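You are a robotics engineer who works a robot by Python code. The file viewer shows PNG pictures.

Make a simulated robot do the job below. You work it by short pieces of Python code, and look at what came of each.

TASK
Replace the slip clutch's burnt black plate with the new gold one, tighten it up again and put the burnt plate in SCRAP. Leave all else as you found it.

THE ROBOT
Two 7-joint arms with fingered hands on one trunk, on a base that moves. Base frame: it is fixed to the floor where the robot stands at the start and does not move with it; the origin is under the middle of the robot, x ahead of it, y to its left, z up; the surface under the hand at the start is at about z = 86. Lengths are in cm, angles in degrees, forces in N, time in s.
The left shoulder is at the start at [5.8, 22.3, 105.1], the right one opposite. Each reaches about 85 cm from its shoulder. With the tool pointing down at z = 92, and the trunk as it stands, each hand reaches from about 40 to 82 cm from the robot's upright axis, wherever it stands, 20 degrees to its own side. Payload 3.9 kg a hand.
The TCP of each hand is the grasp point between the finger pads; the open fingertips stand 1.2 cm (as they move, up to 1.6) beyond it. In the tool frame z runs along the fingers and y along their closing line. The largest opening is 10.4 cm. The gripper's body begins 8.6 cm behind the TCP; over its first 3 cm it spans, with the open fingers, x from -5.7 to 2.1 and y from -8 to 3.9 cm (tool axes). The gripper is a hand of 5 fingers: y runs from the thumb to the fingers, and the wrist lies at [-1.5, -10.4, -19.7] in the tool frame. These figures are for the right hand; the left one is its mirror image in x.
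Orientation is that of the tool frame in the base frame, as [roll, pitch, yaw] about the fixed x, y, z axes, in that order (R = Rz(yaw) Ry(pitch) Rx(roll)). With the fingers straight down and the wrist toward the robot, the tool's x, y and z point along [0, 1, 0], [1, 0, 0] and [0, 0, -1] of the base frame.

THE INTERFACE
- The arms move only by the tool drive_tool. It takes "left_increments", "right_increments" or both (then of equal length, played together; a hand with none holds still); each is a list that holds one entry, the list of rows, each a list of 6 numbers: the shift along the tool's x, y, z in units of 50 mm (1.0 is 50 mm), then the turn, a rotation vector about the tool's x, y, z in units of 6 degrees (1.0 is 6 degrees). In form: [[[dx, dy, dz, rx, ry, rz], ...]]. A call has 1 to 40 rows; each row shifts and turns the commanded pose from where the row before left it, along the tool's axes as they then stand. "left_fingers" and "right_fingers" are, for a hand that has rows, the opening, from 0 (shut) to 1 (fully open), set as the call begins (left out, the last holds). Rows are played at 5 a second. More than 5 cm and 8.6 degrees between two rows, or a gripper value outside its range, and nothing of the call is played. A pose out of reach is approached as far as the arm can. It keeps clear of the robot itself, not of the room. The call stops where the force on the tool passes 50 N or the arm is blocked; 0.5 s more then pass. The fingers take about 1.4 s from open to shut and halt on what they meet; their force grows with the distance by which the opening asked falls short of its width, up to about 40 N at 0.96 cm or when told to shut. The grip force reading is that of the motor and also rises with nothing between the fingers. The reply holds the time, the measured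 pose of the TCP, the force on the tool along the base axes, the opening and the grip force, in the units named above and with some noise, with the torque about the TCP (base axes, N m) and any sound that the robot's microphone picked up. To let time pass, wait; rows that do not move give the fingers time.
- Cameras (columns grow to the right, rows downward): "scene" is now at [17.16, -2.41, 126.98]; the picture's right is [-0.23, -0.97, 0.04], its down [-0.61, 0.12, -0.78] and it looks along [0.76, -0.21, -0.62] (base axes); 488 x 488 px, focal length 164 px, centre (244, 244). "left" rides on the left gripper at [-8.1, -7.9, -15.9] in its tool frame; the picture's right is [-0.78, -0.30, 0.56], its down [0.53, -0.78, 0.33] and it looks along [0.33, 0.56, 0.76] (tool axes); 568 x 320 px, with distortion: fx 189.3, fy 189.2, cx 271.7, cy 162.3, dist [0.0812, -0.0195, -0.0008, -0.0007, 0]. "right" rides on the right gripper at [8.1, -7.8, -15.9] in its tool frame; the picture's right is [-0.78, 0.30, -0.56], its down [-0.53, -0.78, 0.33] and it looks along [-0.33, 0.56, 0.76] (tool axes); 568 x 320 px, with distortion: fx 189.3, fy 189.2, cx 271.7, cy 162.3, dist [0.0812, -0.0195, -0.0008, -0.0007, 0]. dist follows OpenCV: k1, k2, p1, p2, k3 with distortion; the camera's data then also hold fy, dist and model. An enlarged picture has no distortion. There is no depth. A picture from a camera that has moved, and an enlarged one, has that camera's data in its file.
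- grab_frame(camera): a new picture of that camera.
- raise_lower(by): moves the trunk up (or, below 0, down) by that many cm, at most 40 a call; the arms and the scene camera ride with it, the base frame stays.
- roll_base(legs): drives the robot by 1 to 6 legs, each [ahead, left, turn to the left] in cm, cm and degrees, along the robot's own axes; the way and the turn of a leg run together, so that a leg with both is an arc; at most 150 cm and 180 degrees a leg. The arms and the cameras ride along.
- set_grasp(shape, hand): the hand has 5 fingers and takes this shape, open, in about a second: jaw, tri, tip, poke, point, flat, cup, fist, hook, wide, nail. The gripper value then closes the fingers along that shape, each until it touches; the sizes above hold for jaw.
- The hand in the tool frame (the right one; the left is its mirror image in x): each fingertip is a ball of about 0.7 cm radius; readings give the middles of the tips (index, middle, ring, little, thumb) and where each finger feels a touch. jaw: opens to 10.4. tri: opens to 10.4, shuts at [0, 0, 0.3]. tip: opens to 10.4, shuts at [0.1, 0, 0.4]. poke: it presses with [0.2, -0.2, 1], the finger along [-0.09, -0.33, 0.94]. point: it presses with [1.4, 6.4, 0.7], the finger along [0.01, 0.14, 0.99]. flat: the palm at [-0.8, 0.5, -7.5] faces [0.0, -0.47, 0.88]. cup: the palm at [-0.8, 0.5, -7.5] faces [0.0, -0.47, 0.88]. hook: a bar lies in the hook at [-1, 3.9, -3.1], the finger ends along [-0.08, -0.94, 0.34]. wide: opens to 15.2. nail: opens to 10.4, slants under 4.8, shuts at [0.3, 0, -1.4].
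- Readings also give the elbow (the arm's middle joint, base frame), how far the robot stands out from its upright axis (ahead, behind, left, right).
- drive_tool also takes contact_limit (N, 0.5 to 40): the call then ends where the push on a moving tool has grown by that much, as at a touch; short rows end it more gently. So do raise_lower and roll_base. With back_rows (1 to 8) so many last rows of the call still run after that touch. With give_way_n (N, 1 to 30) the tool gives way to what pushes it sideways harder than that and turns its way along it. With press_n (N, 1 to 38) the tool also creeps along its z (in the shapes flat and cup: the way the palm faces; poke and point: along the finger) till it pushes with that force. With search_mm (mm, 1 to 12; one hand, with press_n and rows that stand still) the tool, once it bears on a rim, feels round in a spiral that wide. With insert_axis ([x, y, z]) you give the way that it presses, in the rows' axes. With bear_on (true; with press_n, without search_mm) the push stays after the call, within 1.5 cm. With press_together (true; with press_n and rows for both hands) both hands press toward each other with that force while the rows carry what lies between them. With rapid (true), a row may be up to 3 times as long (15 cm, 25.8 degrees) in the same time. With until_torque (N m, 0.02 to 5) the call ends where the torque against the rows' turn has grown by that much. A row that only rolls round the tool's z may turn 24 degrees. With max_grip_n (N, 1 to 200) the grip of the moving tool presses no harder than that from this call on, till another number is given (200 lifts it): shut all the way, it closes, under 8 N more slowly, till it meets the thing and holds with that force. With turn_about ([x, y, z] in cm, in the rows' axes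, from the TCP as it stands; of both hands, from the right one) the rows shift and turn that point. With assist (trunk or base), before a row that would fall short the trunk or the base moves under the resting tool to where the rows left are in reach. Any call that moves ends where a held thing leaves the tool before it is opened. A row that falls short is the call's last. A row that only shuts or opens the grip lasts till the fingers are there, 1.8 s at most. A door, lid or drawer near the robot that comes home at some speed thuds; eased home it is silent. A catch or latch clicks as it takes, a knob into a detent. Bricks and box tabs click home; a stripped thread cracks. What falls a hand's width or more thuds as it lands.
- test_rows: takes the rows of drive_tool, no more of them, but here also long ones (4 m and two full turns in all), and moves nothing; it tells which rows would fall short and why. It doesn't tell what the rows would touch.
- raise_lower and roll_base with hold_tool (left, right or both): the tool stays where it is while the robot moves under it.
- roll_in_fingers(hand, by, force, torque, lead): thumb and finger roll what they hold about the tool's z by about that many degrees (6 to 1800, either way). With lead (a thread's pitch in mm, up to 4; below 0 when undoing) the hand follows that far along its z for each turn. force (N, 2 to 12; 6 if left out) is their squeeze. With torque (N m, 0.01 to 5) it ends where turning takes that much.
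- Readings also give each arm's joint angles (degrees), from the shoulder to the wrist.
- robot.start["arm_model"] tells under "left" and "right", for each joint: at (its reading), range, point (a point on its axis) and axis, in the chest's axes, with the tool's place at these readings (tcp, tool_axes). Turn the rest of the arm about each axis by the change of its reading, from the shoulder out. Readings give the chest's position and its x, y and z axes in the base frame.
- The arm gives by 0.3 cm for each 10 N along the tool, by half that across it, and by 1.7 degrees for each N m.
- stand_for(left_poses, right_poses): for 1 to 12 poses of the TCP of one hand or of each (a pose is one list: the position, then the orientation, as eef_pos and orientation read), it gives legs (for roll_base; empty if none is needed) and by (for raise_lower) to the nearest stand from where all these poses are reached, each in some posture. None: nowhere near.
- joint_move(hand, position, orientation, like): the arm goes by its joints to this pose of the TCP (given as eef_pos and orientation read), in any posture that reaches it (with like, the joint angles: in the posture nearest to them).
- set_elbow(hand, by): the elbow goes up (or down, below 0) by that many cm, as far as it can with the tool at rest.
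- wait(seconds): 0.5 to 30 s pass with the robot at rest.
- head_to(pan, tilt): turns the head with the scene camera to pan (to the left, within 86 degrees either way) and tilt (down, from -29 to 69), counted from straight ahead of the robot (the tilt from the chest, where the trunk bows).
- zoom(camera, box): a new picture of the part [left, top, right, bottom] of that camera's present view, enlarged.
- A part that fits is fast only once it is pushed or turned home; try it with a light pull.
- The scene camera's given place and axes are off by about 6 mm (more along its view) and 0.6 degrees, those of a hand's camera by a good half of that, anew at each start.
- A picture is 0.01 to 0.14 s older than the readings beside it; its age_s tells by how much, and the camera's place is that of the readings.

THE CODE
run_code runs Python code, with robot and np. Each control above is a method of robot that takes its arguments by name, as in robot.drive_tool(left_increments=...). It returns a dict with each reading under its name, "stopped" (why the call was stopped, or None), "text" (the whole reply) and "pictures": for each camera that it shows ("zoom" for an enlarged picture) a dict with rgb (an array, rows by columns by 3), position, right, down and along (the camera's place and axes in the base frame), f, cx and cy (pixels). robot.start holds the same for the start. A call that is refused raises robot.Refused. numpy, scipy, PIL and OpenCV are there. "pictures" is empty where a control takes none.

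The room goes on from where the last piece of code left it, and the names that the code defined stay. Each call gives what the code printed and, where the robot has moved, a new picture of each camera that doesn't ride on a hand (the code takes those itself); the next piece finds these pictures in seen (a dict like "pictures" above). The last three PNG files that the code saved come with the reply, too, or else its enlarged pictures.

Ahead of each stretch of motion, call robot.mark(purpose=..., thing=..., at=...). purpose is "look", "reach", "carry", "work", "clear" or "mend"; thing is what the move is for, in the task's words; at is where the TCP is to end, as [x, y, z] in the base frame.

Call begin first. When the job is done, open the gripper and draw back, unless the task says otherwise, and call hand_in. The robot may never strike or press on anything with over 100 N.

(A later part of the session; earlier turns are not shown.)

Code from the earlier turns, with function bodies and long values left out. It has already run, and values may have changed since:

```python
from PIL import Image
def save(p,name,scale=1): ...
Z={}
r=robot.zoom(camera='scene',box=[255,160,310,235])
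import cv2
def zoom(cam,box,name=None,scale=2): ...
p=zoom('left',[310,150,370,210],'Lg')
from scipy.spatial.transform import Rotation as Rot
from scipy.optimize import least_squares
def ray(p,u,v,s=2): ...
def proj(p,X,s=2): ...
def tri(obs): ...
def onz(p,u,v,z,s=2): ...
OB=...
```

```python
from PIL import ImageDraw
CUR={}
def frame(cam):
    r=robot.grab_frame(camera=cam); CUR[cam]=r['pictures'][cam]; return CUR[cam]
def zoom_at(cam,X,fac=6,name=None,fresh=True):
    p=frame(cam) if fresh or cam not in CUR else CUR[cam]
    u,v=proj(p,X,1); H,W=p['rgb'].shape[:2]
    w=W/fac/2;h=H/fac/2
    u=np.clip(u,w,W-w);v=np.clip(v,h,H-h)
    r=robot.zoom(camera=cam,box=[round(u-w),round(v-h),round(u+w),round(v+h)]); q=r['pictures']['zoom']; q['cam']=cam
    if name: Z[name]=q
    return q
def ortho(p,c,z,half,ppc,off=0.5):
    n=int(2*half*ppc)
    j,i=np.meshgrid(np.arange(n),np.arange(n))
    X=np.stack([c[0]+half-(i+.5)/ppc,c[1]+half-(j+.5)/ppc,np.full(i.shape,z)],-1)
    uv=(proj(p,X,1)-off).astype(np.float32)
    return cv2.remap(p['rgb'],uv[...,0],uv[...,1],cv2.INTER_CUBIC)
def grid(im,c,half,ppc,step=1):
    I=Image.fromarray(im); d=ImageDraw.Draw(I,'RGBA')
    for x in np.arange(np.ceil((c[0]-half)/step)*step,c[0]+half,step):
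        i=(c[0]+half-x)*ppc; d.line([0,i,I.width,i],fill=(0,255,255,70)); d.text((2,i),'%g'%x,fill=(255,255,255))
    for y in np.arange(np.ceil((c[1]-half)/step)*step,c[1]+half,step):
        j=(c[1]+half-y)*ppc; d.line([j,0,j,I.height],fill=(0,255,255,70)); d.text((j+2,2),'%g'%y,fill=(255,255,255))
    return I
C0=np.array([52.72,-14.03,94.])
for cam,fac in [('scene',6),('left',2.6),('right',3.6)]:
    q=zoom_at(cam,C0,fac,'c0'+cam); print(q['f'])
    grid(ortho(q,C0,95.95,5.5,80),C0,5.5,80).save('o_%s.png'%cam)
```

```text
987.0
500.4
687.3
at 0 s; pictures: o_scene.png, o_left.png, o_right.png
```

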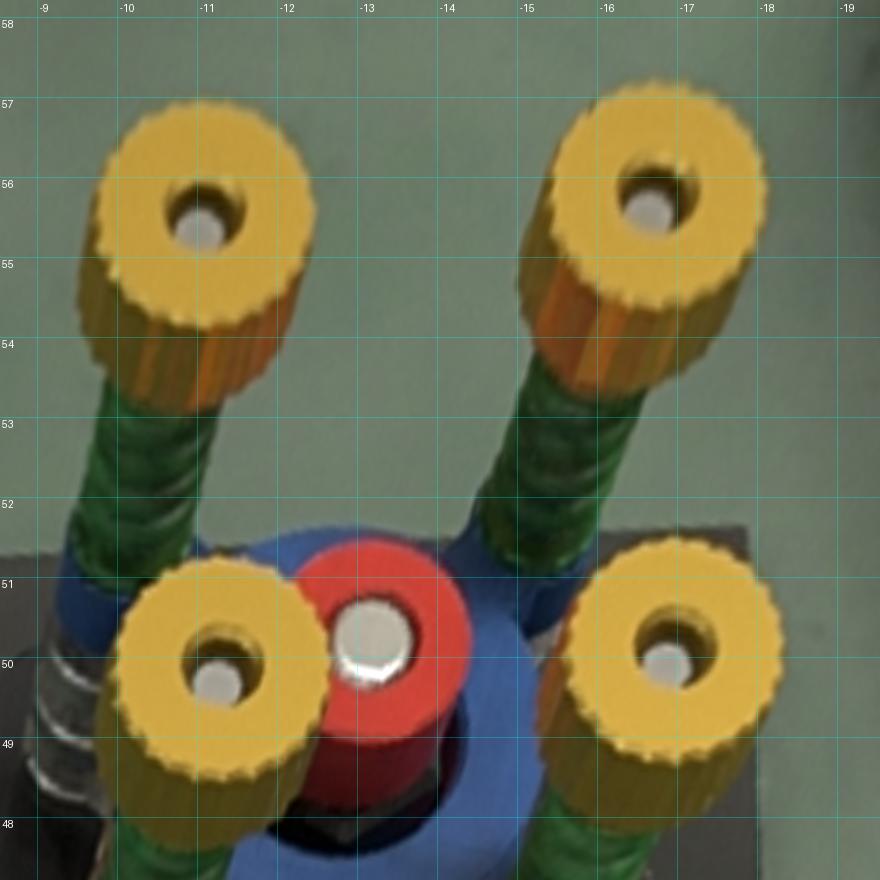

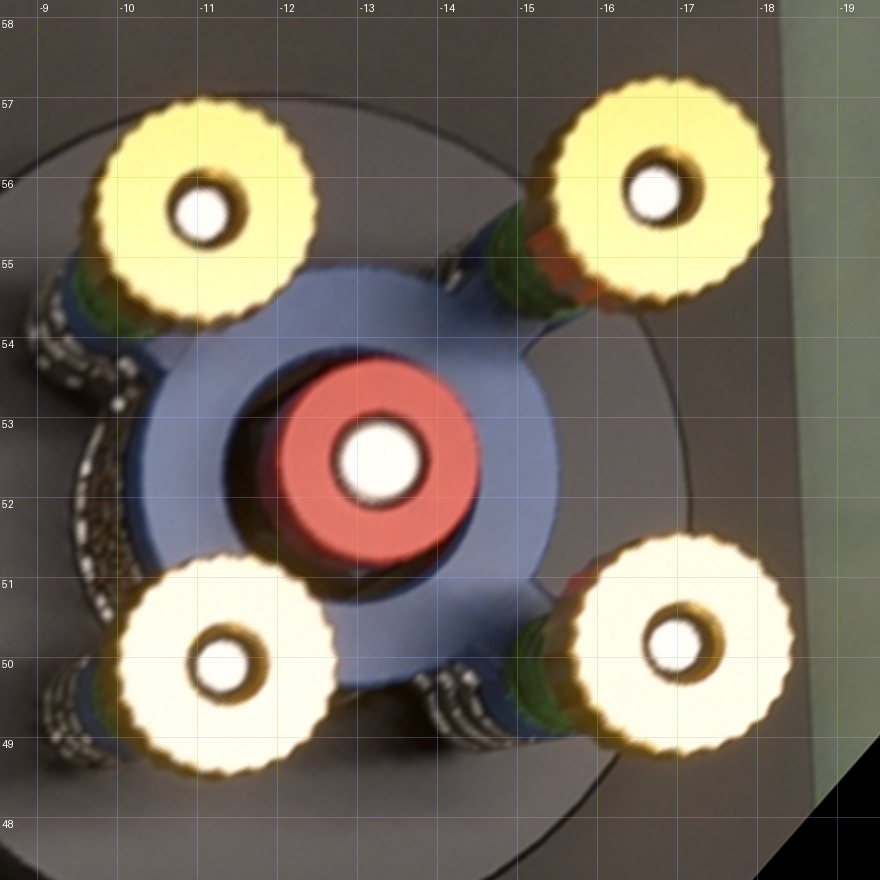

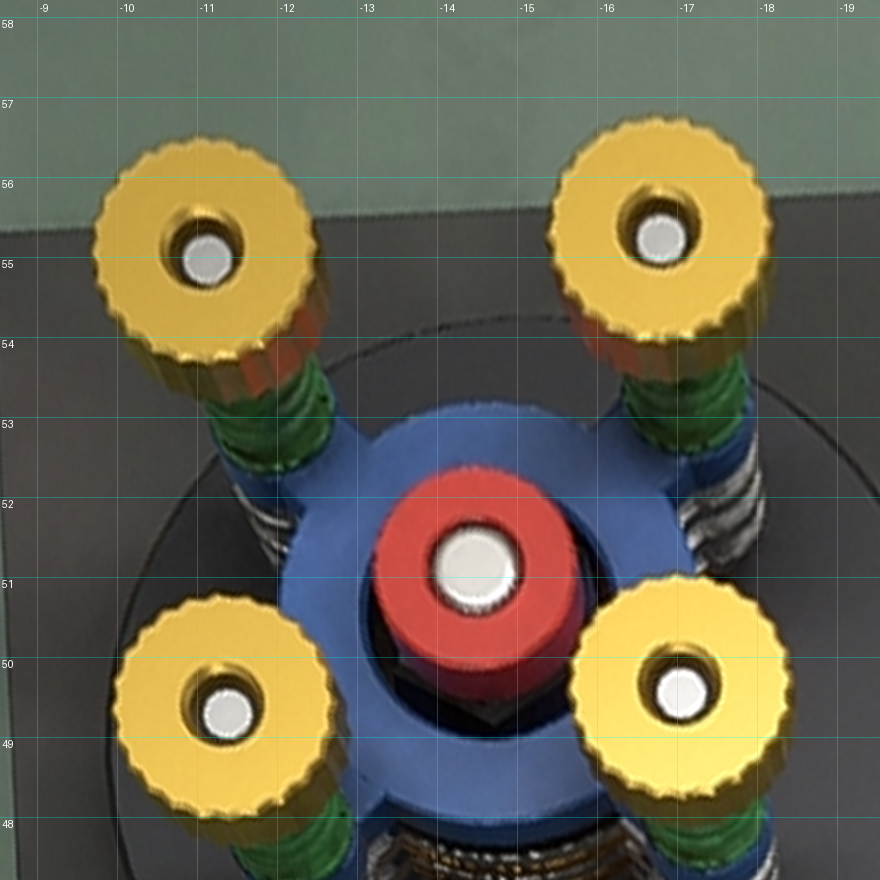

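```python
def Rof(o): return Rot.from_euler('xyz',o,degrees=True).as_matrix()
R0=np.array([[0,1,0],[1,0,0],[0,0,-1.]]).T
def Ry(yaw): return Rot.from_euler('z',yaw,degrees=True).as_matrix()@R0
def yawof(R): return np.degrees(np.arctan2(R[1,1],R[0,1]))
ST=dict(robot.start)
def pose(h,r=None):
    r=r or ST; return np.array(r[h+'_eef_pos'],float),Rof(r[h+'_orientation'])
AM=robot.start['arm_model']
def fk(h,q,r=None):
    r=r or ST; m=AM[h]; T=np.eye(4); pts=[]
    for i in range(7):
        a=np.array(m['axis'][i]);a/=np.linalg.norm(a);p=np.array(m['point'][i])
        pts.append((T@np.r_[p,1])[:3])
        Rm=Rot.from_rotvec(a*np.radians(q[i]-m['at'][i])).as_matrix()
        Ti=np.eye(4);Ti[:3,:3]=Rm;Ti[:3,3]=p-Rm@p;T=T@Ti
    Rc=np.array(r['chest axes']).T;pc=np.array(r['chest position'])
    P=Rc@(T@np.r_[m['tcp'],1])[:3]+pc; R=Rc@T[:3,:3]@np.array(m['tool_axes']).T
    return P,R,np.array(pts)@Rc.T+pc
def ik(h,P,R,q0):
    rg=np.array(AM[h]['range']);q0=np.clip(q0,rg[:,0]+1e-3,rg[:,1]-1e-3)
    def f(q):
        p,r,_=fk(h,q); return np.r_[(p-P),Rot.from_matrix(r@R.T).as_rotvec()*30,(q-q0)*0.002]
    s=least_squares(f,q0,bounds=(rg[:,0],rg[:,1])); return s.x,np.linalg.norm(s.fun[:6])
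def rows_between(poses):
    out=[]
    for (p0,r0),(p1,r1) in zip(poses[:-1],poses[1:]):
        out.append([float(x) for x in np.r_[r0.T@(p1-p0)/5,Rot.from_matrix(r0.T@r1).as_rotvec(degrees=True)/6]])
    return out
for h in ['left','right']:
    print(fk(h,ST[h+'_joint angles'])[0],pose(h)[0])
for yaw in [-45,-20,0,20,45,70,90]:
    for P in [(52.7,-14,95),(52.7,-35,88),(62.5,3,88)]:
        q,e=ik('right',np.array(P),Ry(yaw),np.array(ST['right_joint angles']))
        t=robot.test_rows(right_increments=[rows_between([pose('right'),(np.array(P),Ry(yaw))])])
        print(yaw,P,q.round(),round(e,2),fk('right',q)[2][3].round(),'|',t['text'][:150].replace('\n',' '))
```

```text
[ 54.001   6.695 115.386] [ 54.11   6.73 115.29]
[ 41.381 -28.355 114.741] [ 41.46 -28.39 114.64]
-45 (52.7, -14, 95) [ 109.   28.  -84.  103. -114.  115.  -69.] 0.0 [ 35. -36. 110.] | every row is in reach right fingertips at the last pose, as now bent (base frame): [[57.2, -17.6, 94.9], [56.0, -18.9, 94.8], [54.8, -20.1, 95.2], [53
-45 (52.7, -35, 88) [  89.   61.  -72.  111. -129.  101.  -93.] 0.0 [ 23. -50. 102.] | every row is in reach right fingertips at the last pose, as now bent (base frame): [[57.2, -38.7, 87.9], [56.1, -39.9, 87.8], [54.9, -41.1, 88.2], [53
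-45 (62.5, 3, 88) [ 100.   -7.  -85.   55. -129.  104.  -79.] 0.0 [ 38. -16. 105.] | every row is in reach right fingertips at the last pose, as now bent (base frame): [[67.0, -0.7, 87.8], [65.9, -1.9, 87.7], [64.7, -3.1, 88.1], [63.5,
-20 (52.7, -14, 95) [ 100.   35.  -72.  111. -122.  108.  -95.] 0.0 [ 34. -39. 106.] | every row is in reach right fingertips at the last pose, as now bent (base frame): [[58.3, -15.4, 94.9], [57.8, -17.0, 94.8], [57.2, -18.6, 95.2], [56
-20 (52.7, -35, 88) [  88.   68.  -70.  113. -124.   83. -117.] 0.0 [ 20. -52. 103.] | every row is in reach right fingertips at the last pose, as now bent (base frame): [[58.3, -36.4, 87.9], [57.8, -38.0, 87.8], [57.2, -39.6, 88.2], [56
-20 (62.5, 3, 88) [  98.    2.  -82.   70. -131.   94.  -96.] 0.0 [ 39. -22. 104.] | every row is in reach right fingertips at the last pose, as now bent (base frame): [[68.1, 1.6, 87.8], [67.6, 0.0, 87.7], [67.1, -1.6, 88.1], [66.4, -
0 (52.7, -14, 95) [  97.   40.  -68.  113. -119.   96. -115.] 0.0 [ 32. -42. 105.] | every row is in reach right fingertips at the last pose, as now bent (base frame): [[58.4, -13.4, 94.9], [58.5, -15.1, 94.8], [58.5, -16.8, 95.2], [58
0 (52.7, -35, 88) [  87.   73.  -70.  111. -114.   70. -140.] 0.0 [ 17. -53. 103.] | every row is in reach right fingertips at the last pose, as now bent (base frame): [[58.5, -34.4, 87.9], [58.6, -36.1, 87.8], [58.6, -37.8, 88.2], [58
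0 (62.5, 3, 88) [  96.    8.  -79.   76. -130.   84. -114.] 0.0 [ 39. -25. 103.] | every row is in reach right fingertips at the last pose, as now bent (base frame): [[68.3, 3.6, 87.8], [68.4, 1.9, 87.7], [68.4, 0.2, 88.1], [68.2, -1
20 (52.7, -14, 95) [  94.   44.  -65.  111. -112.   85. -137.] 0.0 [ 31. -44. 104.] | every row is in reach right fingertips at the last pose, as now bent (base frame): [[57.9, -11.4, 94.9], [58.6, -13.0, 94.8], [59.2, -14.6, 95.2], [59
20 (52.7, -35, 88) [  85.   74.  -68.  105.  -99.   63. -168.] 0.0 [ 17. -53. 103.] | every row is in reach right fingertips at the last pose, as now bent (base frame): [[57.9, -32.4, 87.9], [58.6, -34.0, 87.8], [59.2, -35.6, 88.2], [59
20 (62.5, 3, 88) [  94.   13.  -76.   78. -124.   74. -135.] 0.0 [ 38. -28. 102.] | every row is in reach right fingertips at the last pose, as now bent (base frame): [[67.7, 5.6, 87.8], [68.4, 4.0, 87.7], [69.0, 2.4, 88.1], [69.3, 0.
45 (52.7, -14, 95) [  90.   45.  -60.  105.  -98.   78. -168.] 0.0 [ 30. -45. 102.] | every row is in reach right fingertips at the last pose, as now bent (base frame): [[56.3, -9.4, 94.8], [57.6, -10.6, 94.7], [58.8, -11.8, 95.2], [59.
45 (52.7, -35, 88) [ 148.   65. -147.  113.  -90.   35. -172.] 8.38 [ 17. -52. 115.] | right hand would fall short: row 1 (row 1: joint 7 at its end (1 is at the shoulder); short by 11.0 cm and 17.0 degrees; another posture of the arm re
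45 (62.5, 3, 88) [  91.   14.  -71.   73. -110.   67. -169.] 0.0 [ 38. -29. 101.] | every row is in reach right fingertips at the last pose, as now bent (base frame): [[66.2, 7.5, 87.8], [67.4, 6.4, 87.7], [68.6, 5.2, 88.1], [69.5, 4.
70 (52.7, -14, 95) [ 105.   47.  -79.  112.  -90.   66. -172.] 8.79 [ 29. -45. 108.] | right hand would fall short: row 1 (row 1: joint 7 at its end (1 is at the shoulder); short by 8.8 cm and 24.0 degrees; another posture of the arm rea
70 (52.7, -35, 88) [ 143.   60. -147.  119. -104.   29. -172.] 16.85 [ 20. -50. 116.] | right hand would fall short: row 1 (row 1: joint 7 at its end (1 is at the shoulder); short by 16.5 cm and 38.0 degrees; another posture of the arm re
70 (62.5, 3, 88) [ 111.   19. -104.   85.  -90.   42. -172.] 7.94 [ 37. -31. 111.] | right hand would fall short: row 1 (row 1: joint 7 at its end (1 is at the shoulder); short by 12.5 cm and 19.0 degrees; another posture of the arm re
90 (52.7, -14, 95) [ 150.   32. -147.  123.  -93.    9. -172.] 16.15 [ 25. -39. 126.] | right hand would fall short: row 1 (row 1: joint 7 at its end (1 is at the shoulder); short by 12.9 cm and 44.0 degrees; another posture of the arm re
90 (52.7, -35, 88) [ 138.   55. -147.  121. -117.   23. -172.] 23.05 [ 22. -49. 116.] | right hand would fall short: row 1 (row 1: joint 7 at its end (1 is at the shoulder); short by 18.7 cm and 57.0 degrees; another posture of the arm re
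90 (62.5, 3, 88) [ 126.   14. -130.   95.  -90.   15. -172.] 14.85 [ 35. -29. 118.] | right hand would fall short: row 1 (row 1: joint 7 at its end (1 is at the shoulder); short by 20.2 cm and 40.0 degrees; another posture of the arm re
at 0 s; pictures: scene
```

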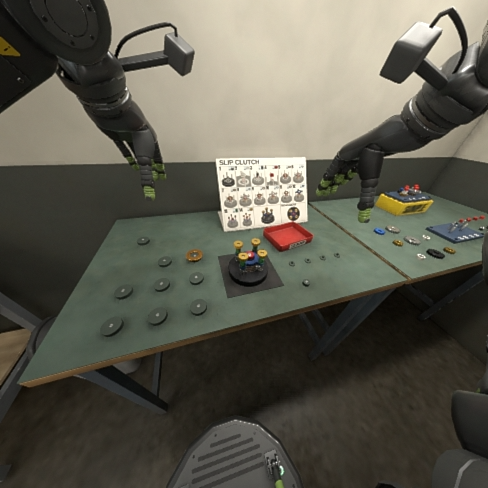

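```python
LOG=[]
def upd(r,show=None):
    for k,v in r.items():
        if k not in('pictures',): ST[k]=v
    LOG.append({k:v for k,v in r.items() if k!='pictures'})
    if show: brief(show,r)
    return r
def brief(h,r=None):
    r=r or ST
    print('t',r.get('clock'),h,'pos',r[h+'_eef_pos'],'ori',r[h+'_orientation'],'F',r[h+'_force'],'T',r[h+'_torque'],'gap',r[h+'_finger_gap'],'grip',r[h+'_grasp_force'],'stopped:',r.get('stopped'))
robot.mark(purpose='reach',thing='near right thumb nut of the slip clutch',at=[50.05,-17.0,95.2])
r=upd(robot.set_grasp(shape='tip',hand='right')); print(r['text'])
save(frame('right'),'right.png',2)
p=zoom('scene',[305,130,415,240],'hand')
```

```text
clock: 0.9
left_eef_pos: [54.09, 6.76, 115.29]
left_orientation: [-179.8, -0.1, 90.0]
left_force: [1.0, -0.3, 0.2]
left_torque: [-0.02, 0.01, 0.0]
left_finger_gap: 10.32
left_grasp_force: 0.0
left_shape: jaw
left_fingertips: [[-0.59, 5.82, 0.24], [1.08, 5.95, 0.38], [2.73, 6.03, -0.04], [4.28, 5.66, -1.88], [0.01, -5.88, 0.24]]
left_joint angles: [124.7, 20.6, -69.1, 81.9, -103.8, 104.6, -122.6]
left_elbow: [33.67, 32.02, 119.03]
right_eef_pos: [41.5, -28.39, 114.61]
right_orientation: [-179.9, -0.2, 90.0]
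right_force: [0.3, 0.6, -0.7]
right_torque: [-0.02, 0.0, 0.01]
right_finger_gap: 10.34
right_grasp_force: 0.2
right_shape: tip
right_fingertips: [[0.03, 5.79, 0.29], [-0.92, -0.31, -4.29], [-2.54, -0.76, -5.04], [-3.55, -0.88, -5.54], [0.05, -5.95, 0.15]]
right_joint angles: [119.3, 57.7, -51.6, 110.1, -90.9, 115.2, -130.9]
right_elbow: [22.95, -49.35, 112.53]
trunk travel left (down, up): [-17.5, 21.6]
robot x, y, heading: [-0.24, 0.15, 0.0]
stands out: [61.7, 42.4, 39.6, 57.1]
chest position: [2.13, -0.23, 105.58]
chest axes: [[0.9857, 0.0002, -0.1683], [0.0, 1.0, 0.0011], [0.1683, -0.0011, 0.9857]]
head pan, tilt: [-13.7, 28.9]
at 1 s; pictures: scene, right.png, hand.png
```

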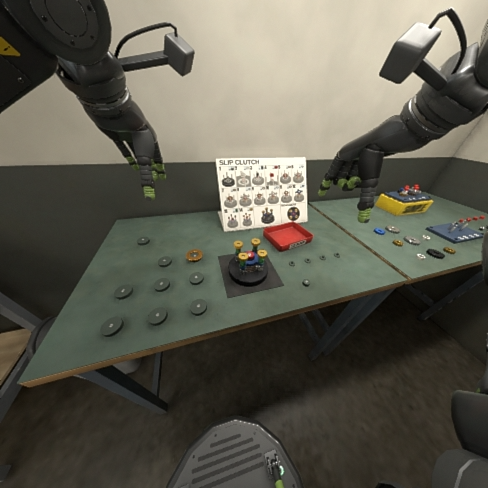

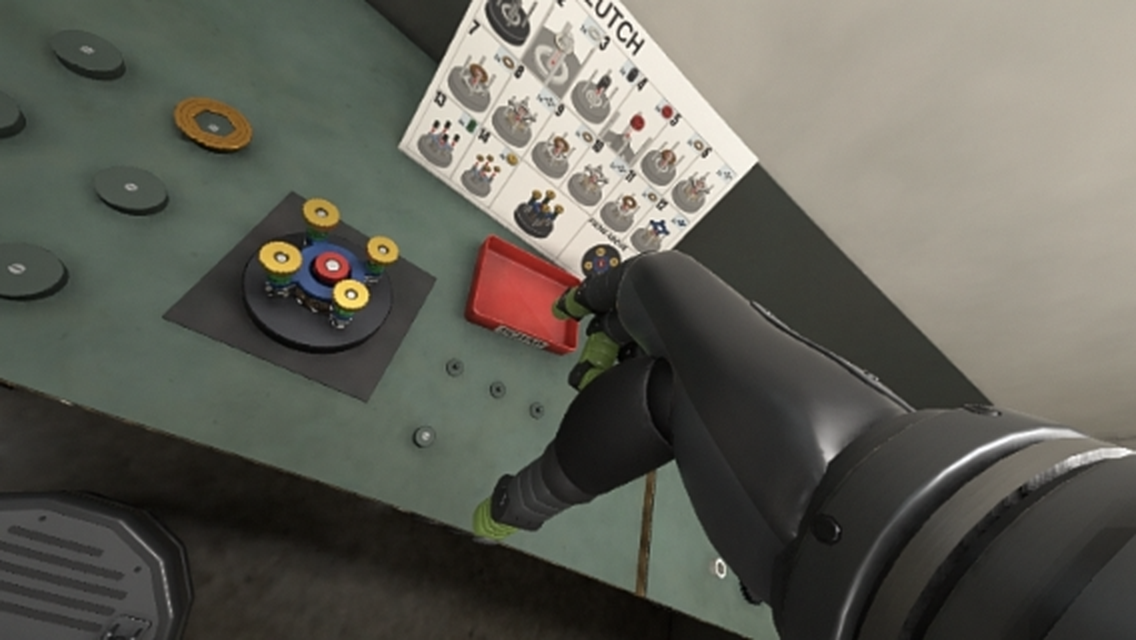

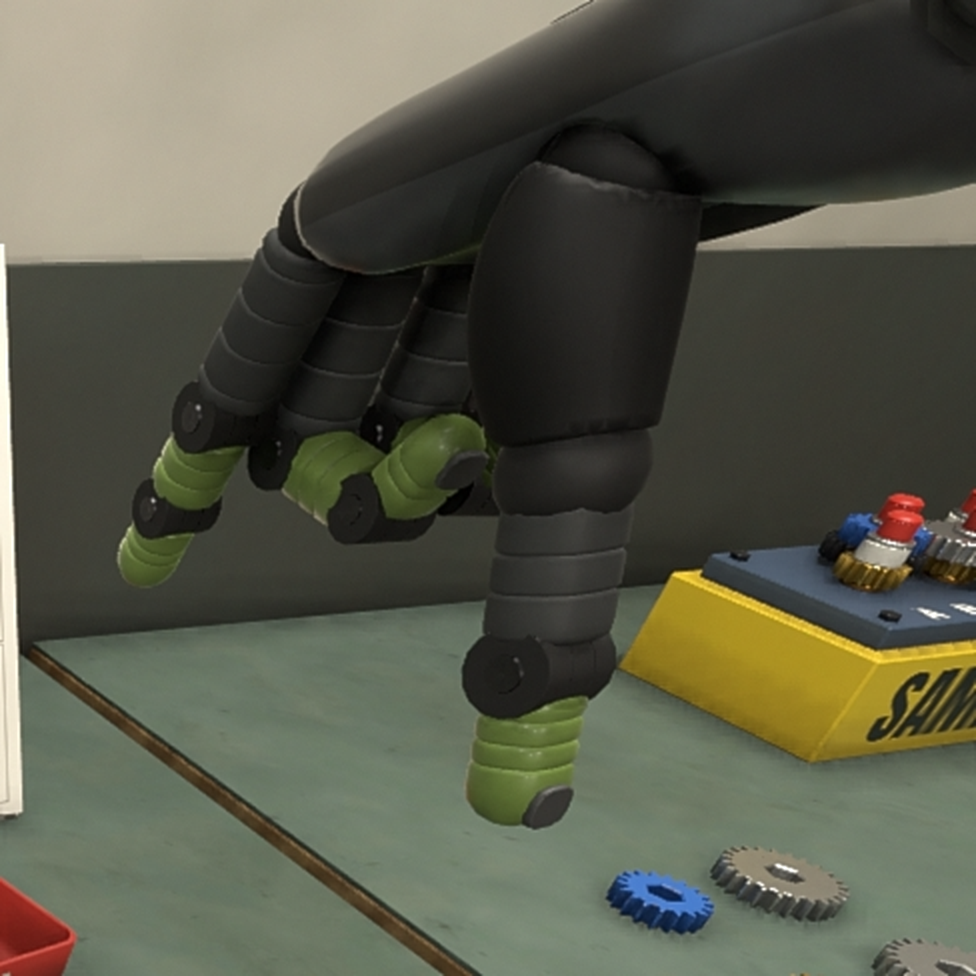

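```python
from scipy.spatial.transform import Slerp
def path(start,wps,vmax=3.5,wmax=7.0,blend=2.0,acc=1.6,nmin=1):
    """start=(p,R); wps=[(p,R),...]; flowing path with rounded corners, eased speed; returns poses"""
    P=[np.array(start[0],float)]+[np.array(w[0],float) for w in wps]
    Rs=[start[1]]+[w[1] for w in wps]
    L=[max(np.linalg.norm(P[i+1]-P[i]),np.degrees(Rot.from_matrix(Rs[i].T@Rs[i+1]).magnitude())*vmax/wmax,1e-4) for i in range(len(P)-1)]
    S=np.r_[0,np.cumsum(L)]; sl=Slerp(S,Rot.from_matrix(np.array(Rs)))
    lin=lambda s:np.array([np.interp(s,S,[p[k] for p in P]) for k in range(3)])
    def pos(s):
        for i in range(1,len(P)-1):
            b=min(blend,L[i-1]/2,L[i]/2)
            if abs(s-S[i])<b:
                t=(s-S[i]+b)/(2*b); return (1-t)**2*lin(S[i]-b)+2*t*(1-t)*P[i]+t*t*lin(S[i]+b)
        return lin(s)
    n=nmin
    while True:
        v=np.minimum(vmax,acc*np.minimum(np.arange(n)+.6,np.arange(n)[::-1]+.6))
        if v.sum()>=S[-1]: break
        n+=1
    s=np.minimum(np.cumsum(v)/v.sum()*S[-1],S[-1])
    return [(P[0],Rs[0])]+[(pos(x),sl(x).as_matrix()) for x in s]
def go(h,wps,gap=None,vmax=3.5,blend=2.0,acc=1.6,nmin=1,hold=0,start=None,show=True,**kw):
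    rows=rows_between(path(start or pose(h),wps,vmax=vmax,blend=blend,acc=acc,nmin=nmin))+[[0.]*6]*hold
    a={h+'_increments':[rows]}
    if gap is not None: a[h+'_fingers']=float(np.clip(gap/10.4,0,1))
    r=upd(robot.drive_tool(**a,**kw))
    if show: brief(h,r)
    return r
def still(h,n=2,gap=None,show=True,**kw):
    a={h+'_increments':[[[0.]*6]*n]}
    if gap is not None: a[h+'_fingers']=float(np.clip(gap/10.4,0,1))
    r=upd(robot.drive_tool(**a,**kw))
    if show: brief(h,r)
    return r
def extra(r):
    skip=('left_','right_','trunk travel','robot x','stands out','chest ','head pan','clock')
    for l in r['text'].split('\n'):
        if not l.startswith(skip) or 'touch' in l or 'mean' in l or 'feel' in l: print('   >',l)
# views of the start, kept for the calibration
VIEWS=[]
def keep(q,tag):
    q['tag']=tag; q['st']=dict(ST); VIEWS.append(q); return q
for cam in ['scene','left','right']:
    keep(zoom_at(cam,C0,{'scene':6,'left':2.6,'right':3.6}[cam]),'start')
    keep(zoom_at(cam,[52,7,87],{'scene':4,'left':2.2,'right':2}[cam]),'start_rests')
keep(zoom_at('scene',[50,-35,87],6),'start_pegs');keep(zoom_at('right',[50,-35,87],5),'start_pegs')
r=go('right',[((50.05,-17.0,100.0),Ry(0))],gap=4.0); print(r['text'])
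save(frame('right'),'right.png',2)
save(keep(zoom_at('right',[52,-15,96],1.8),'p1'),'a.png',2)
save(keep(zoom_at('left',[52,-15,96],2.2),'p1'),'b.png',2)
```

```text
t 3.5 right pos [49.88, -16.86, 100.12] ori [179.8, 0.0, 90.0] F [0.3, -0.1, -0.7] T [0.01, 0.03, 0.02] gap 4.2 grip 0.0 stopped: None
clock: 3.5
left_eef_pos: [54.06, 6.81, 115.36]
left_orientation: [-179.8, -0.1, 90.0]
left_force: [0.5, 0.3, 0.0]
left_torque: [0.04, -0.01, 0.01]
left_finger_gap: 10.32
left_grasp_force: 0.0
left_shape: jaw
left_fingertips: [[-0.59, 5.82, 0.24], [1.08, 5.95, 0.38], [2.73, 6.03, -0.04], [4.28, 5.66, -1.88], [0.01, -5.88, 0.24]]
left_joint angles: [124.4, 20.7, -69.2, 82.2, -103.9, 104.4, -122.4]
left_elbow: [33.44, 31.82, 119.25]
right_eef_pos: [49.88, -16.86, 100.12]
right_orientation: [179.8, 0.0, 90.0]
right_force: [0.3, -0.1, -0.7]
right_torque: [0.01, 0.03, 0.02]
right_finger_gap: 4.2
right_grasp_force: 0.0
right_shape: tip
right_fingertips: [[0.04, 2.67, 0.31], [-0.87, -0.33, -4.72], [-2.51, -0.72, -5.49], [-3.54, -0.76, -6.1], [0.0, -2.82, 0.32]]
right_joint angles: [107.6, 46.7, -70.9, 115.9, -108.9, 96.0, -115.2]
right_elbow: [29.24, -44.61, 109.34]
right joints allow a turn about the tool's z of: [310.0, -40.0]
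trunk travel left (down, up): [-17.5, 21.6]
robot x, y, heading: [-0.24, 0.15, 0.0]
stands out: [61.7, 42.3, 39.7, 52.1]
chest position: [1.9, -0.12, 105.83]
chest axes: [[0.9861, 0.0001, -0.1661], [0.0, 1.0, 0.0006], [0.1661, -0.0006, 0.9861]]
head pan, tilt: [-13.7, 28.9]
at 4 s; pictures: scene, right.png, a.png, b.png
```

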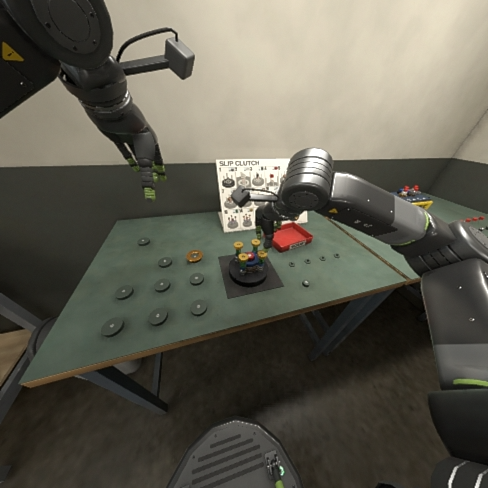

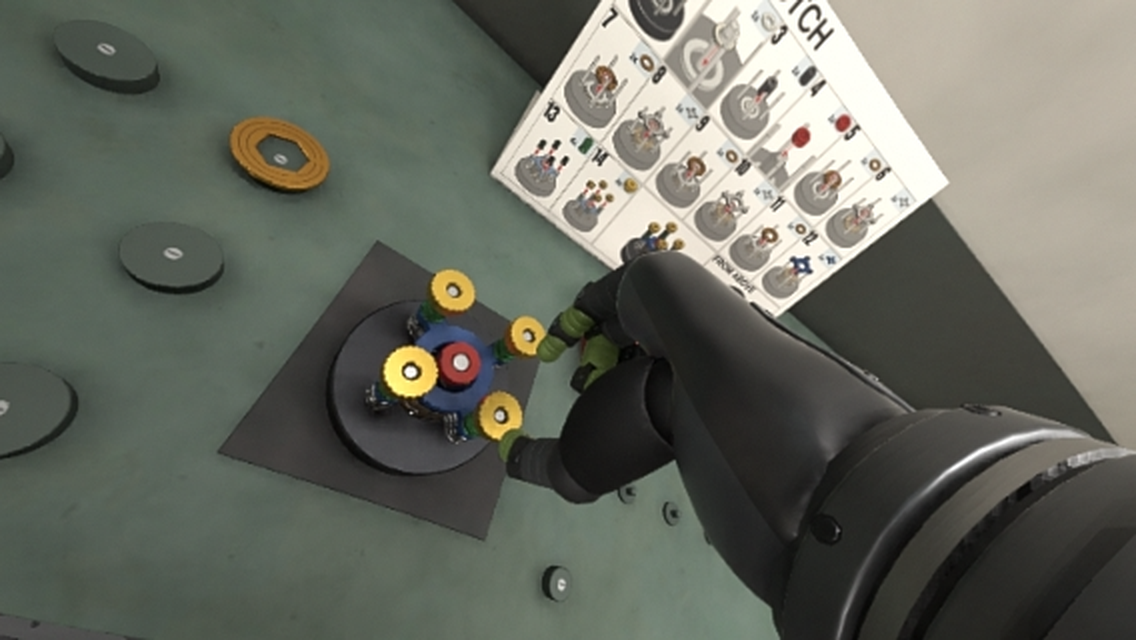

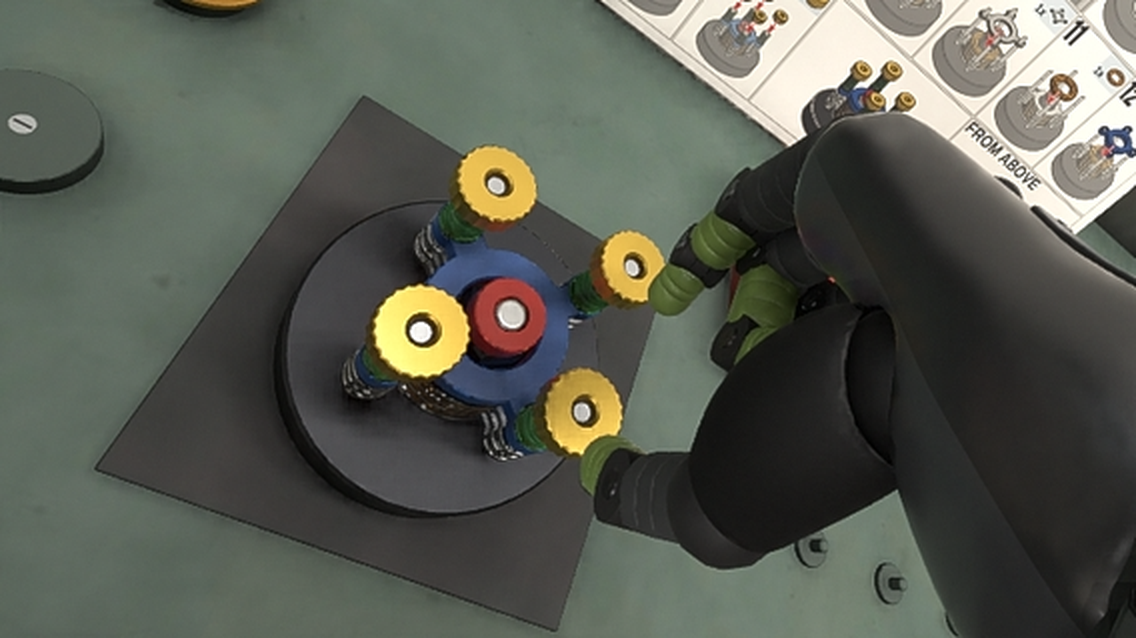

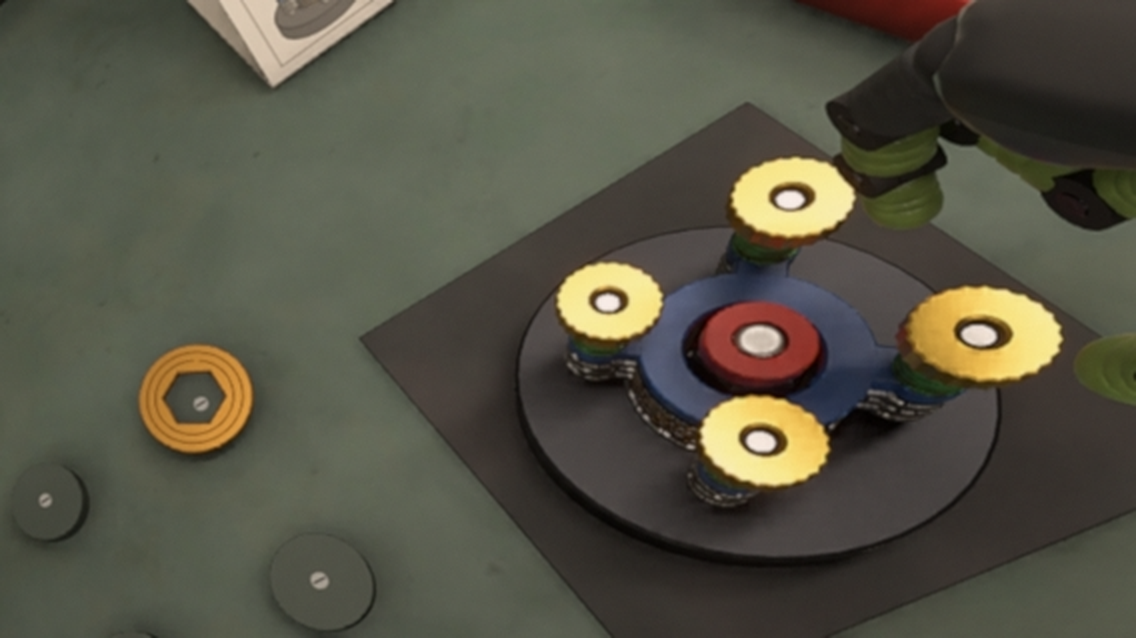

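```python
from scipy.ndimage import map_coordinates, gaussian_filter1d, gaussian_filter
CORR={c:np.zeros(6) for c in ['scene','left','right']}   # t (cm), rot (deg) in camera axes
def camR(p):
    M=np.array([p['right'],p['down'],p['along']]).T; U,_,Vt=np.linalg.svd(M); return U@Vt
def cor(p,c=None,extra_=None):
    c=CORR[p['cam']] if c is None else c
    if extra_ is not None: c=c+extra_
    R=camR(p); q=dict(p); q['position']=p['position']+R@c[:3]
    R2=R@Rot.from_rotvec(np.radians(c[3:])).as_matrix()
    q['right'],q['down'],q['along']=R2.T; return q
def chan(p,kind):
    a=p['rgb'].astype(float); R,G,B=a[...,0],a[...,1],a[...,2]
    return {'gray':a.mean(2),'min':a.min(2),'yellow':(R+G)/2-B,'red':R-G,'blue':B-R,'green':G-(R+B)/2,'R':R,'gold':R-B}[kind]
def fit_circle(p,c,r,kind='min',pol=-1,w=0.15,it=3,fixr=False,n=72,ang=None,thr=0.3):
    """circle in the level plane through c; pol=-1: bright inside"""
    im=chan(p,kind); c=np.array(c,float); th=np.linspace(0,2*np.pi,n,endpoint=False) if ang is None else np.radians(ang)
    U=np.stack([np.cos(th),np.sin(th),0*th],1); H,W=im.shape
    for k in range(it):
        rr=r+np.linspace(-w,w,41); X=c+U[:,None,:]*rr[None,:,None]
        uv=proj(p,X,1)-.5
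        ok=((uv[...,0]>0)&(uv[...,0]<W-1)&(uv[...,1]>0)&(uv[...,1]<H-1)).all(1)
        if ok.sum()<len(th)*.4: return None
        v=map_coordinates(im,[uv[...,1],uv[...,0]],order=3,mode='nearest')
        g=pol*gaussian_filter1d(v,1.5,axis=1,order=1,mode='nearest'); j=g[:,1:-1].argmax(1)+1; i=np.arange(len(th))
        gm=g[i,j]; den=g[i,j-1]-2*gm+g[i,j+1]; dj=np.where(den<0,0.5*(g[i,j-1]-g[i,j+1])/np.where(den<0,den,-1),0).clip(-1,1)
        re=np.interp(j+dj,np.arange(41),rr); ok&=gm>thr*np.percentile(gm[ok],70)
        if ok.sum()<8: return None
        E=(c+U*re[:,None])[ok,:2]
        f=lambda x:np.linalg.norm(E-x[:2],axis=1)-(r if fixr else x[2])
        s=least_squares(f,np.r_[c[:2],r],loss='cauchy',f_scale=0.015); c[:2]=s.x[:2]
        if not fixr: r=s.x[2]
        w=max(w*.7,0.08)
    return c,r,float((np.abs(s.fun)<0.03).sum()/len(th))
def blob(p,c,rad,search=0.7,kind='min'):
    ppc=40; o=dict(p); im=ortho(p,c,c[2],search+rad*1.6,ppc); g=chan({'rgb':im},kind).astype(np.float32)
    n=int(rad*1.5*ppc); y,x=np.mgrid[-n:n+1,-n:n+1]; d=np.hypot(x,y)/ppc
    T=np.where(d<rad,1.,0.).astype(np.float32)
    m=cv2.matchTemplate(g,T,cv2.TM_CCOEFF_NORMED); _,mx,_,loc=cv2.minMaxLoc(m); half=search+rad*1.6
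    return np.array([c[0]+half-(loc[1]+n+.5)/ppc,c[1]+half-(loc[0]+n+.5)/ppc,c[2]]),mx
PT={'FL':[55.43,-11.05,95.72],'FR':[55.73,-16.76,95.72],'NL':[49.73,-11.3,95.72],'NR':[50.03,-17.0,95.72],'C':[52.72,-14.04,93.46],
'gs':[62.47,3.1,87.07],'r1':[52.55,2.68,87],'r2':[42.55,2.23,87],'r3':[61.97,13.02,87.1],'r4':[52.05,12.65,87.05],'r5':[42.05,12.2,87],'post':[43.83,-30.63,87.05]}
PT={k:np.array(v) for k,v in PT.items()}
RAD={k:0.33 for k in PT};RAD['C']=0.5
def detect(q,names=None,search=0.6,verbose=True):
    p=cor(q); q.setdefault('obs',{}); H,W=p['rgb'].shape[:2]; out=[]
    for k in names or PT:
        u,v=proj(p,PT[k],1)
        if not(6<u<W-6 and 6<v<H-6): continue
        c,sc=blob(p,PT[k],RAD[k],search)
        if sc<0.55: continue
        f=fit_circle(p,c,RAD[k],w=0.14)
        if f is None or f[2]<0.6 or abs(f[1]-RAD[k])>0.07: out.append(k+'?'); continue
        q['obs'][k]=proj(p,f[0],1); out.append('%s(%.2f,%.2f r%.2f)'%(k,f[0][0]-PT[k][0],f[0][1]-PT[k][1],f[1]))
    if verbose: print(q['cam'],q['tag'],' '.join(out))
keep(zoom_at('scene',C0,6),'p1'); keep(zoom_at('right',C0,3),'p1'); keep(zoom_at('right',[57,4,87],2.2),'p1'); keep(zoom_at('right',[46,-30,87],4),'p1')
for q in VIEWS: detect(q)
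```

```text
scene start FL(0.15,-0.03 r0.30) FR(0.08,0.02 r0.30) NL(0.17,-0.01 r0.30) NR(0.09,0.03 r0.30) C(0.15,-0.02 r0.53)
scene start_rests FL(0.18,-0.04 r0.29) gs(0.07,-0.05 r0.36) r1(0.09,-0.03 r0.37) r2(0.12,0.01 r0.36) r3(0.14,-0.03 r0.36) r4(0.14,-0.07 r0.37) r5(0.22,-0.02 r0.36)
left start FL(0.18,-0.07 r0.32) FR(0.15,-0.05 r0.32) NL(0.19,-0.07 r0.32) NR(0.15,-0.06 r0.31) C(0.17,-0.07 r0.51) gs(0.24,-0.04 r0.37) r1(0.21,-0.07 r0.37)
left start_rests C(0.15,-0.07 r0.52) gs(0.23,-0.04 r0.37) r1(0.21,-0.07 r0.37) r2(0.24,-0.07 r0.36) r3(0.24,-0.04 r0.37) r4(0.24,-0.10 r0.37) r5(0.30,-0.10 r0.37)
right start FL(-0.16,-0.06 r0.30) FR(-0.20,-0.04 r0.30) NL(-0.16,-0.07 r0.30) NR(-0.21,-0.06 r0.31) C(-0.15,-0.05 r0.53)
right start_rests FL(-0.15,-0.06 r0.30) FR(-0.18,-0.04 r0.30) NL(-0.15,-0.07 r0.30) NR(-0.19,-0.06 r0.31) C(-0.18,-0.06 r0.52) gs(-0.17,-0.13 r0.35) r1(-0.20,-0.13 r0.36) r2(-0.20,-0.14 r0.36) r3(-0.14,-0.10 r0.36)
scene start_pegs post(0.14,0.14 r0.36)
right start_pegs post(-0.00,-0.22 r0.36)
right p1 FL(-0.14,-0.11 r0.30) FR(-0.15,-0.16 r0.30) NL(-0.20,-0.13 r0.31) NR(-0.22,-0.18 r0.30) C(-0.17,-0.15 r0.52) r1(-0.26,-0.05 r0.36)
left p1 FL(0.16,-0.02 r0.32) FR(0.13,-0.03 r0.32) NL(0.15,-0.02 r0.32) NR(0.12,-0.03 r0.32) C(0.16,-0.05 r0.48) gs(0.23,0.07 r0.37) r1(0.18,0.03 r0.37) r3(0.24,0.10 r0.37)
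scene p1 FL(0.16,-0.04 r0.30) FR(0.08,0.02 r0.30) NL(0.16,-0.01 r0.30) NR(0.10,0.03 r0.30) C(0.16,-0.00 r0.53)
right p1 FL(-0.15,-0.11 r0.31) FR(-0.16,-0.16 r0.30) NL(-0.20,-0.13 r0.31) NR(-0.22,-0.18 r0.31) C(-0.15,-0.15 r0.52)
right p1 FL(-0.14,-0.11 r0.30) gs(-0.20,-0.01 r0.36) r1(-0.26,-0.04 r0.36) r3(-0.21,0.04 r0.36)
right p1 post(0.02,-0.26 r0.36)
at 4 s; pictures: 072_zoom.png, 074_zoom.png, 076_zoom.png
```

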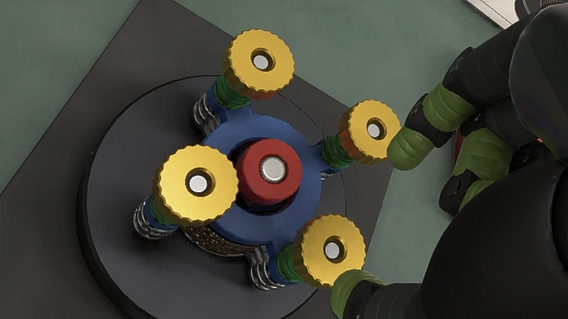

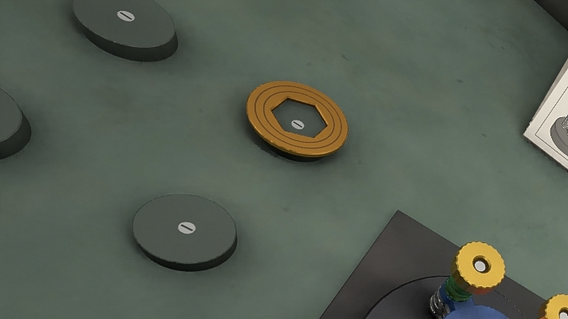

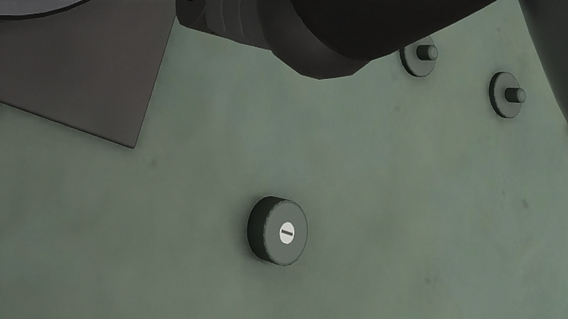

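```python
def ba(verbose=True,pri=None):
    names=[k for k in PT if any(k in q.get('obs',{}) for q in VIEWS)]
    vs=[q for q in VIEWS if q.get('obs')]
    groups=sorted({(q['cam'],q['st']['clock']) for q in vs}); gi={g:i for i,g in enumerate(groups)}
    cams=['scene','left','right']
    x0=np.r_[np.concatenate([CORR[c] for c in cams]),np.concatenate([PT[k] for k in names]),np.zeros(6*len(groups))]
    def un(x): return {c:x[6*i:6*i+6] for i,c in enumerate(cams)},{k:x[18+3*i:21+3*i] for i,k in enumerate(names)},x[18+3*len(names):].reshape(-1,6)
    def f(x):
        C,P,G=un(x); res=[]
        for q in vs:
            p=cor(q,C[q['cam']],G[gi[(q['cam'],q['st']['clock'])]]); ks=[k for k in q['obs'] if k in P]
            if not ks: continue
            X=np.array([P[k] for k in ks]); uv=np.array([q['obs'][k] for k in ks])
            dep=(X-p['position'])@p['along']; sig=np.hypot(0.012*p['f']/dep,0.3)
            res.append(((proj(p,X,1)-uv)/sig[:,None]).ravel())
        for c in cams:
            s=np.array([.35,.35,.5,.35,.35,.35])*(1 if c=='scene' else .6); res.append(C[c]/s)
        res.append((G/np.array([.02,.02,.02,.04,.04,.04])).ravel())
        for grp in (['FL','FR','NL','NR'],[k for k in ['gs','r1','r2','r3','r4','r5'] if k in P]):
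            z=np.array([P[k][2] for k in grp]); res.append((z-z.mean())/0.01)
        res.append((np.mean([P[k][:2] for k in ['FL','FR','NL','NR']],0)-P['C'][:2])/0.02)
        for k in names: res.append((P[k]-PT[k])/5)
        if pri: res.append(pri(C,P))
        return np.concatenate(res)
    s=least_squares(f,x0,loss='soft_l1',f_scale=2); C,P,G=un(s.x)
    cov=np.linalg.inv(s.jac.T@s.jac); sd=np.sqrt(np.diag(cov))
    CORR.update(C); PT.update(P)
    if verbose:
        print('rms',np.sqrt(np.mean(s.fun**2)))
        for i,c in enumerate(cams): print(c,C[c],'+-',sd[6*i:6*i+6])
        for i,k in enumerate(names): print(k,P[k],'+-',sd[18+3*i:21+3*i])
for q in VIEWS:
    if q['cam']=='scene':
        for k in ['FL','FR','NL','NR']: q['obs'].pop(k,None)
for k in ['gs','r1','r2','r3','r4','r5','post']: RAD[k]=0.36
for k in ['FL','FR','NL','NR']: RAD[k]=0.31
RAD['C']=0.52
ba()
def tips(h,st=None):
    st=st or ST; P,R=pose(h,st); return P+np.array(st[h+'_fingertips'])@R.T
def overlay(q,circles=(),spheres=(),pts=(),s=2,lines=()):
    p=cor(q); I=Image.fromarray(q['rgb']); I=I.resize((int(I.width*s),int(I.height*s)),Image.LANCZOS); d=ImageDraw.Draw(I)
    th=np.linspace(0,2*np.pi,48,endpoint=False)
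    def dots(X,col):
        for u,v in proj(p,X,s): d.ellipse([u-.8,v-.8,u+.8,v+.8],fill=col)
    for c,r in circles: dots(np.array(c)+r*np.stack([np.cos(th),np.sin(th),0*th],1),(0,255,255))
    for c,r in spheres:
        a=c-p['position'];a/=np.linalg.norm(a);e1=np.cross(a,[0,0,1]);e1/=np.linalg.norm(e1);e2=np.cross(a,e1)
        dots(c+r*(np.outer(np.cos(th),e1)+np.outer(np.sin(th),e2)),(255,0,255))
    for X in pts:
        u,v=proj(p,X,s); d.line([u-5,v,u+5,v],fill=(255,0,0)); d.line([u,v-5,u,v+5],fill=(255,0,0))
    for a,b in lines: dots(np.linspace(a,b,12),(0,255,255))
    return I
T=tips('right'); P=pose('right')[0]
for cam,fac in [('scene',6),('left',3.5),('right',3.6)]:
    q=zoom_at(cam,P+[0,0,-1.5],fac); overlay(q,spheres=[(T[0],.7),(T[4],.7),(T[1],.7)],circles=[(PT[k]+[0,0,.25],1.4) for k in ['NR','FR']]).save('o_%s.png'%cam)
```

```text
rms 0.354904921805739
scene [ 0.147 -0.142 -0.186 -0.113 -0.185 -0.211] +- [0.177 0.182 0.206 0.141 0.144 0.124]
left [ 0.127  0.105 -0.187 -0.117 -0.125  0.126] +- [0.162 0.155 0.193 0.126 0.15  0.145]
right [-0.062 -0.2    0.165  0.01  -0.107  0.075] +- [0.151 0.16  0.195 0.115 0.1   0.112]
FL [ 55.261 -10.993  95.996] +- [0.184 0.161 0.188]
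FR [ 55.519 -16.638  95.997] +- [0.186 0.163 0.188]
NL [ 49.614 -11.251  95.995] +- [0.181 0.159 0.188]
NR [ 49.869 -16.891  95.996] +- [0.183 0.162 0.188]
C [ 52.554 -13.947  93.809] +- [0.185 0.162 0.19 ]
gs [62.415  3.158 87.125] +- [0.205 0.173 0.207]
r1 [52.458  2.697 87.125] +- [0.191 0.168 0.206]
r2 [42.508  2.235 87.124] +- [0.185 0.166 0.206]
r3 [61.96  13.122 87.126] +- [0.206 0.184 0.207]
r4 [51.999 12.645 87.125] +- [0.193 0.18  0.207]
r5 [42.05  12.187 87.124] +- [0.185 0.176 0.207]
post [ 44.016 -30.59   87.089] +- [0.196 0.167 0.201]
at 4 s; pictures: o_scene.png, o_left.png, o_right.png
```

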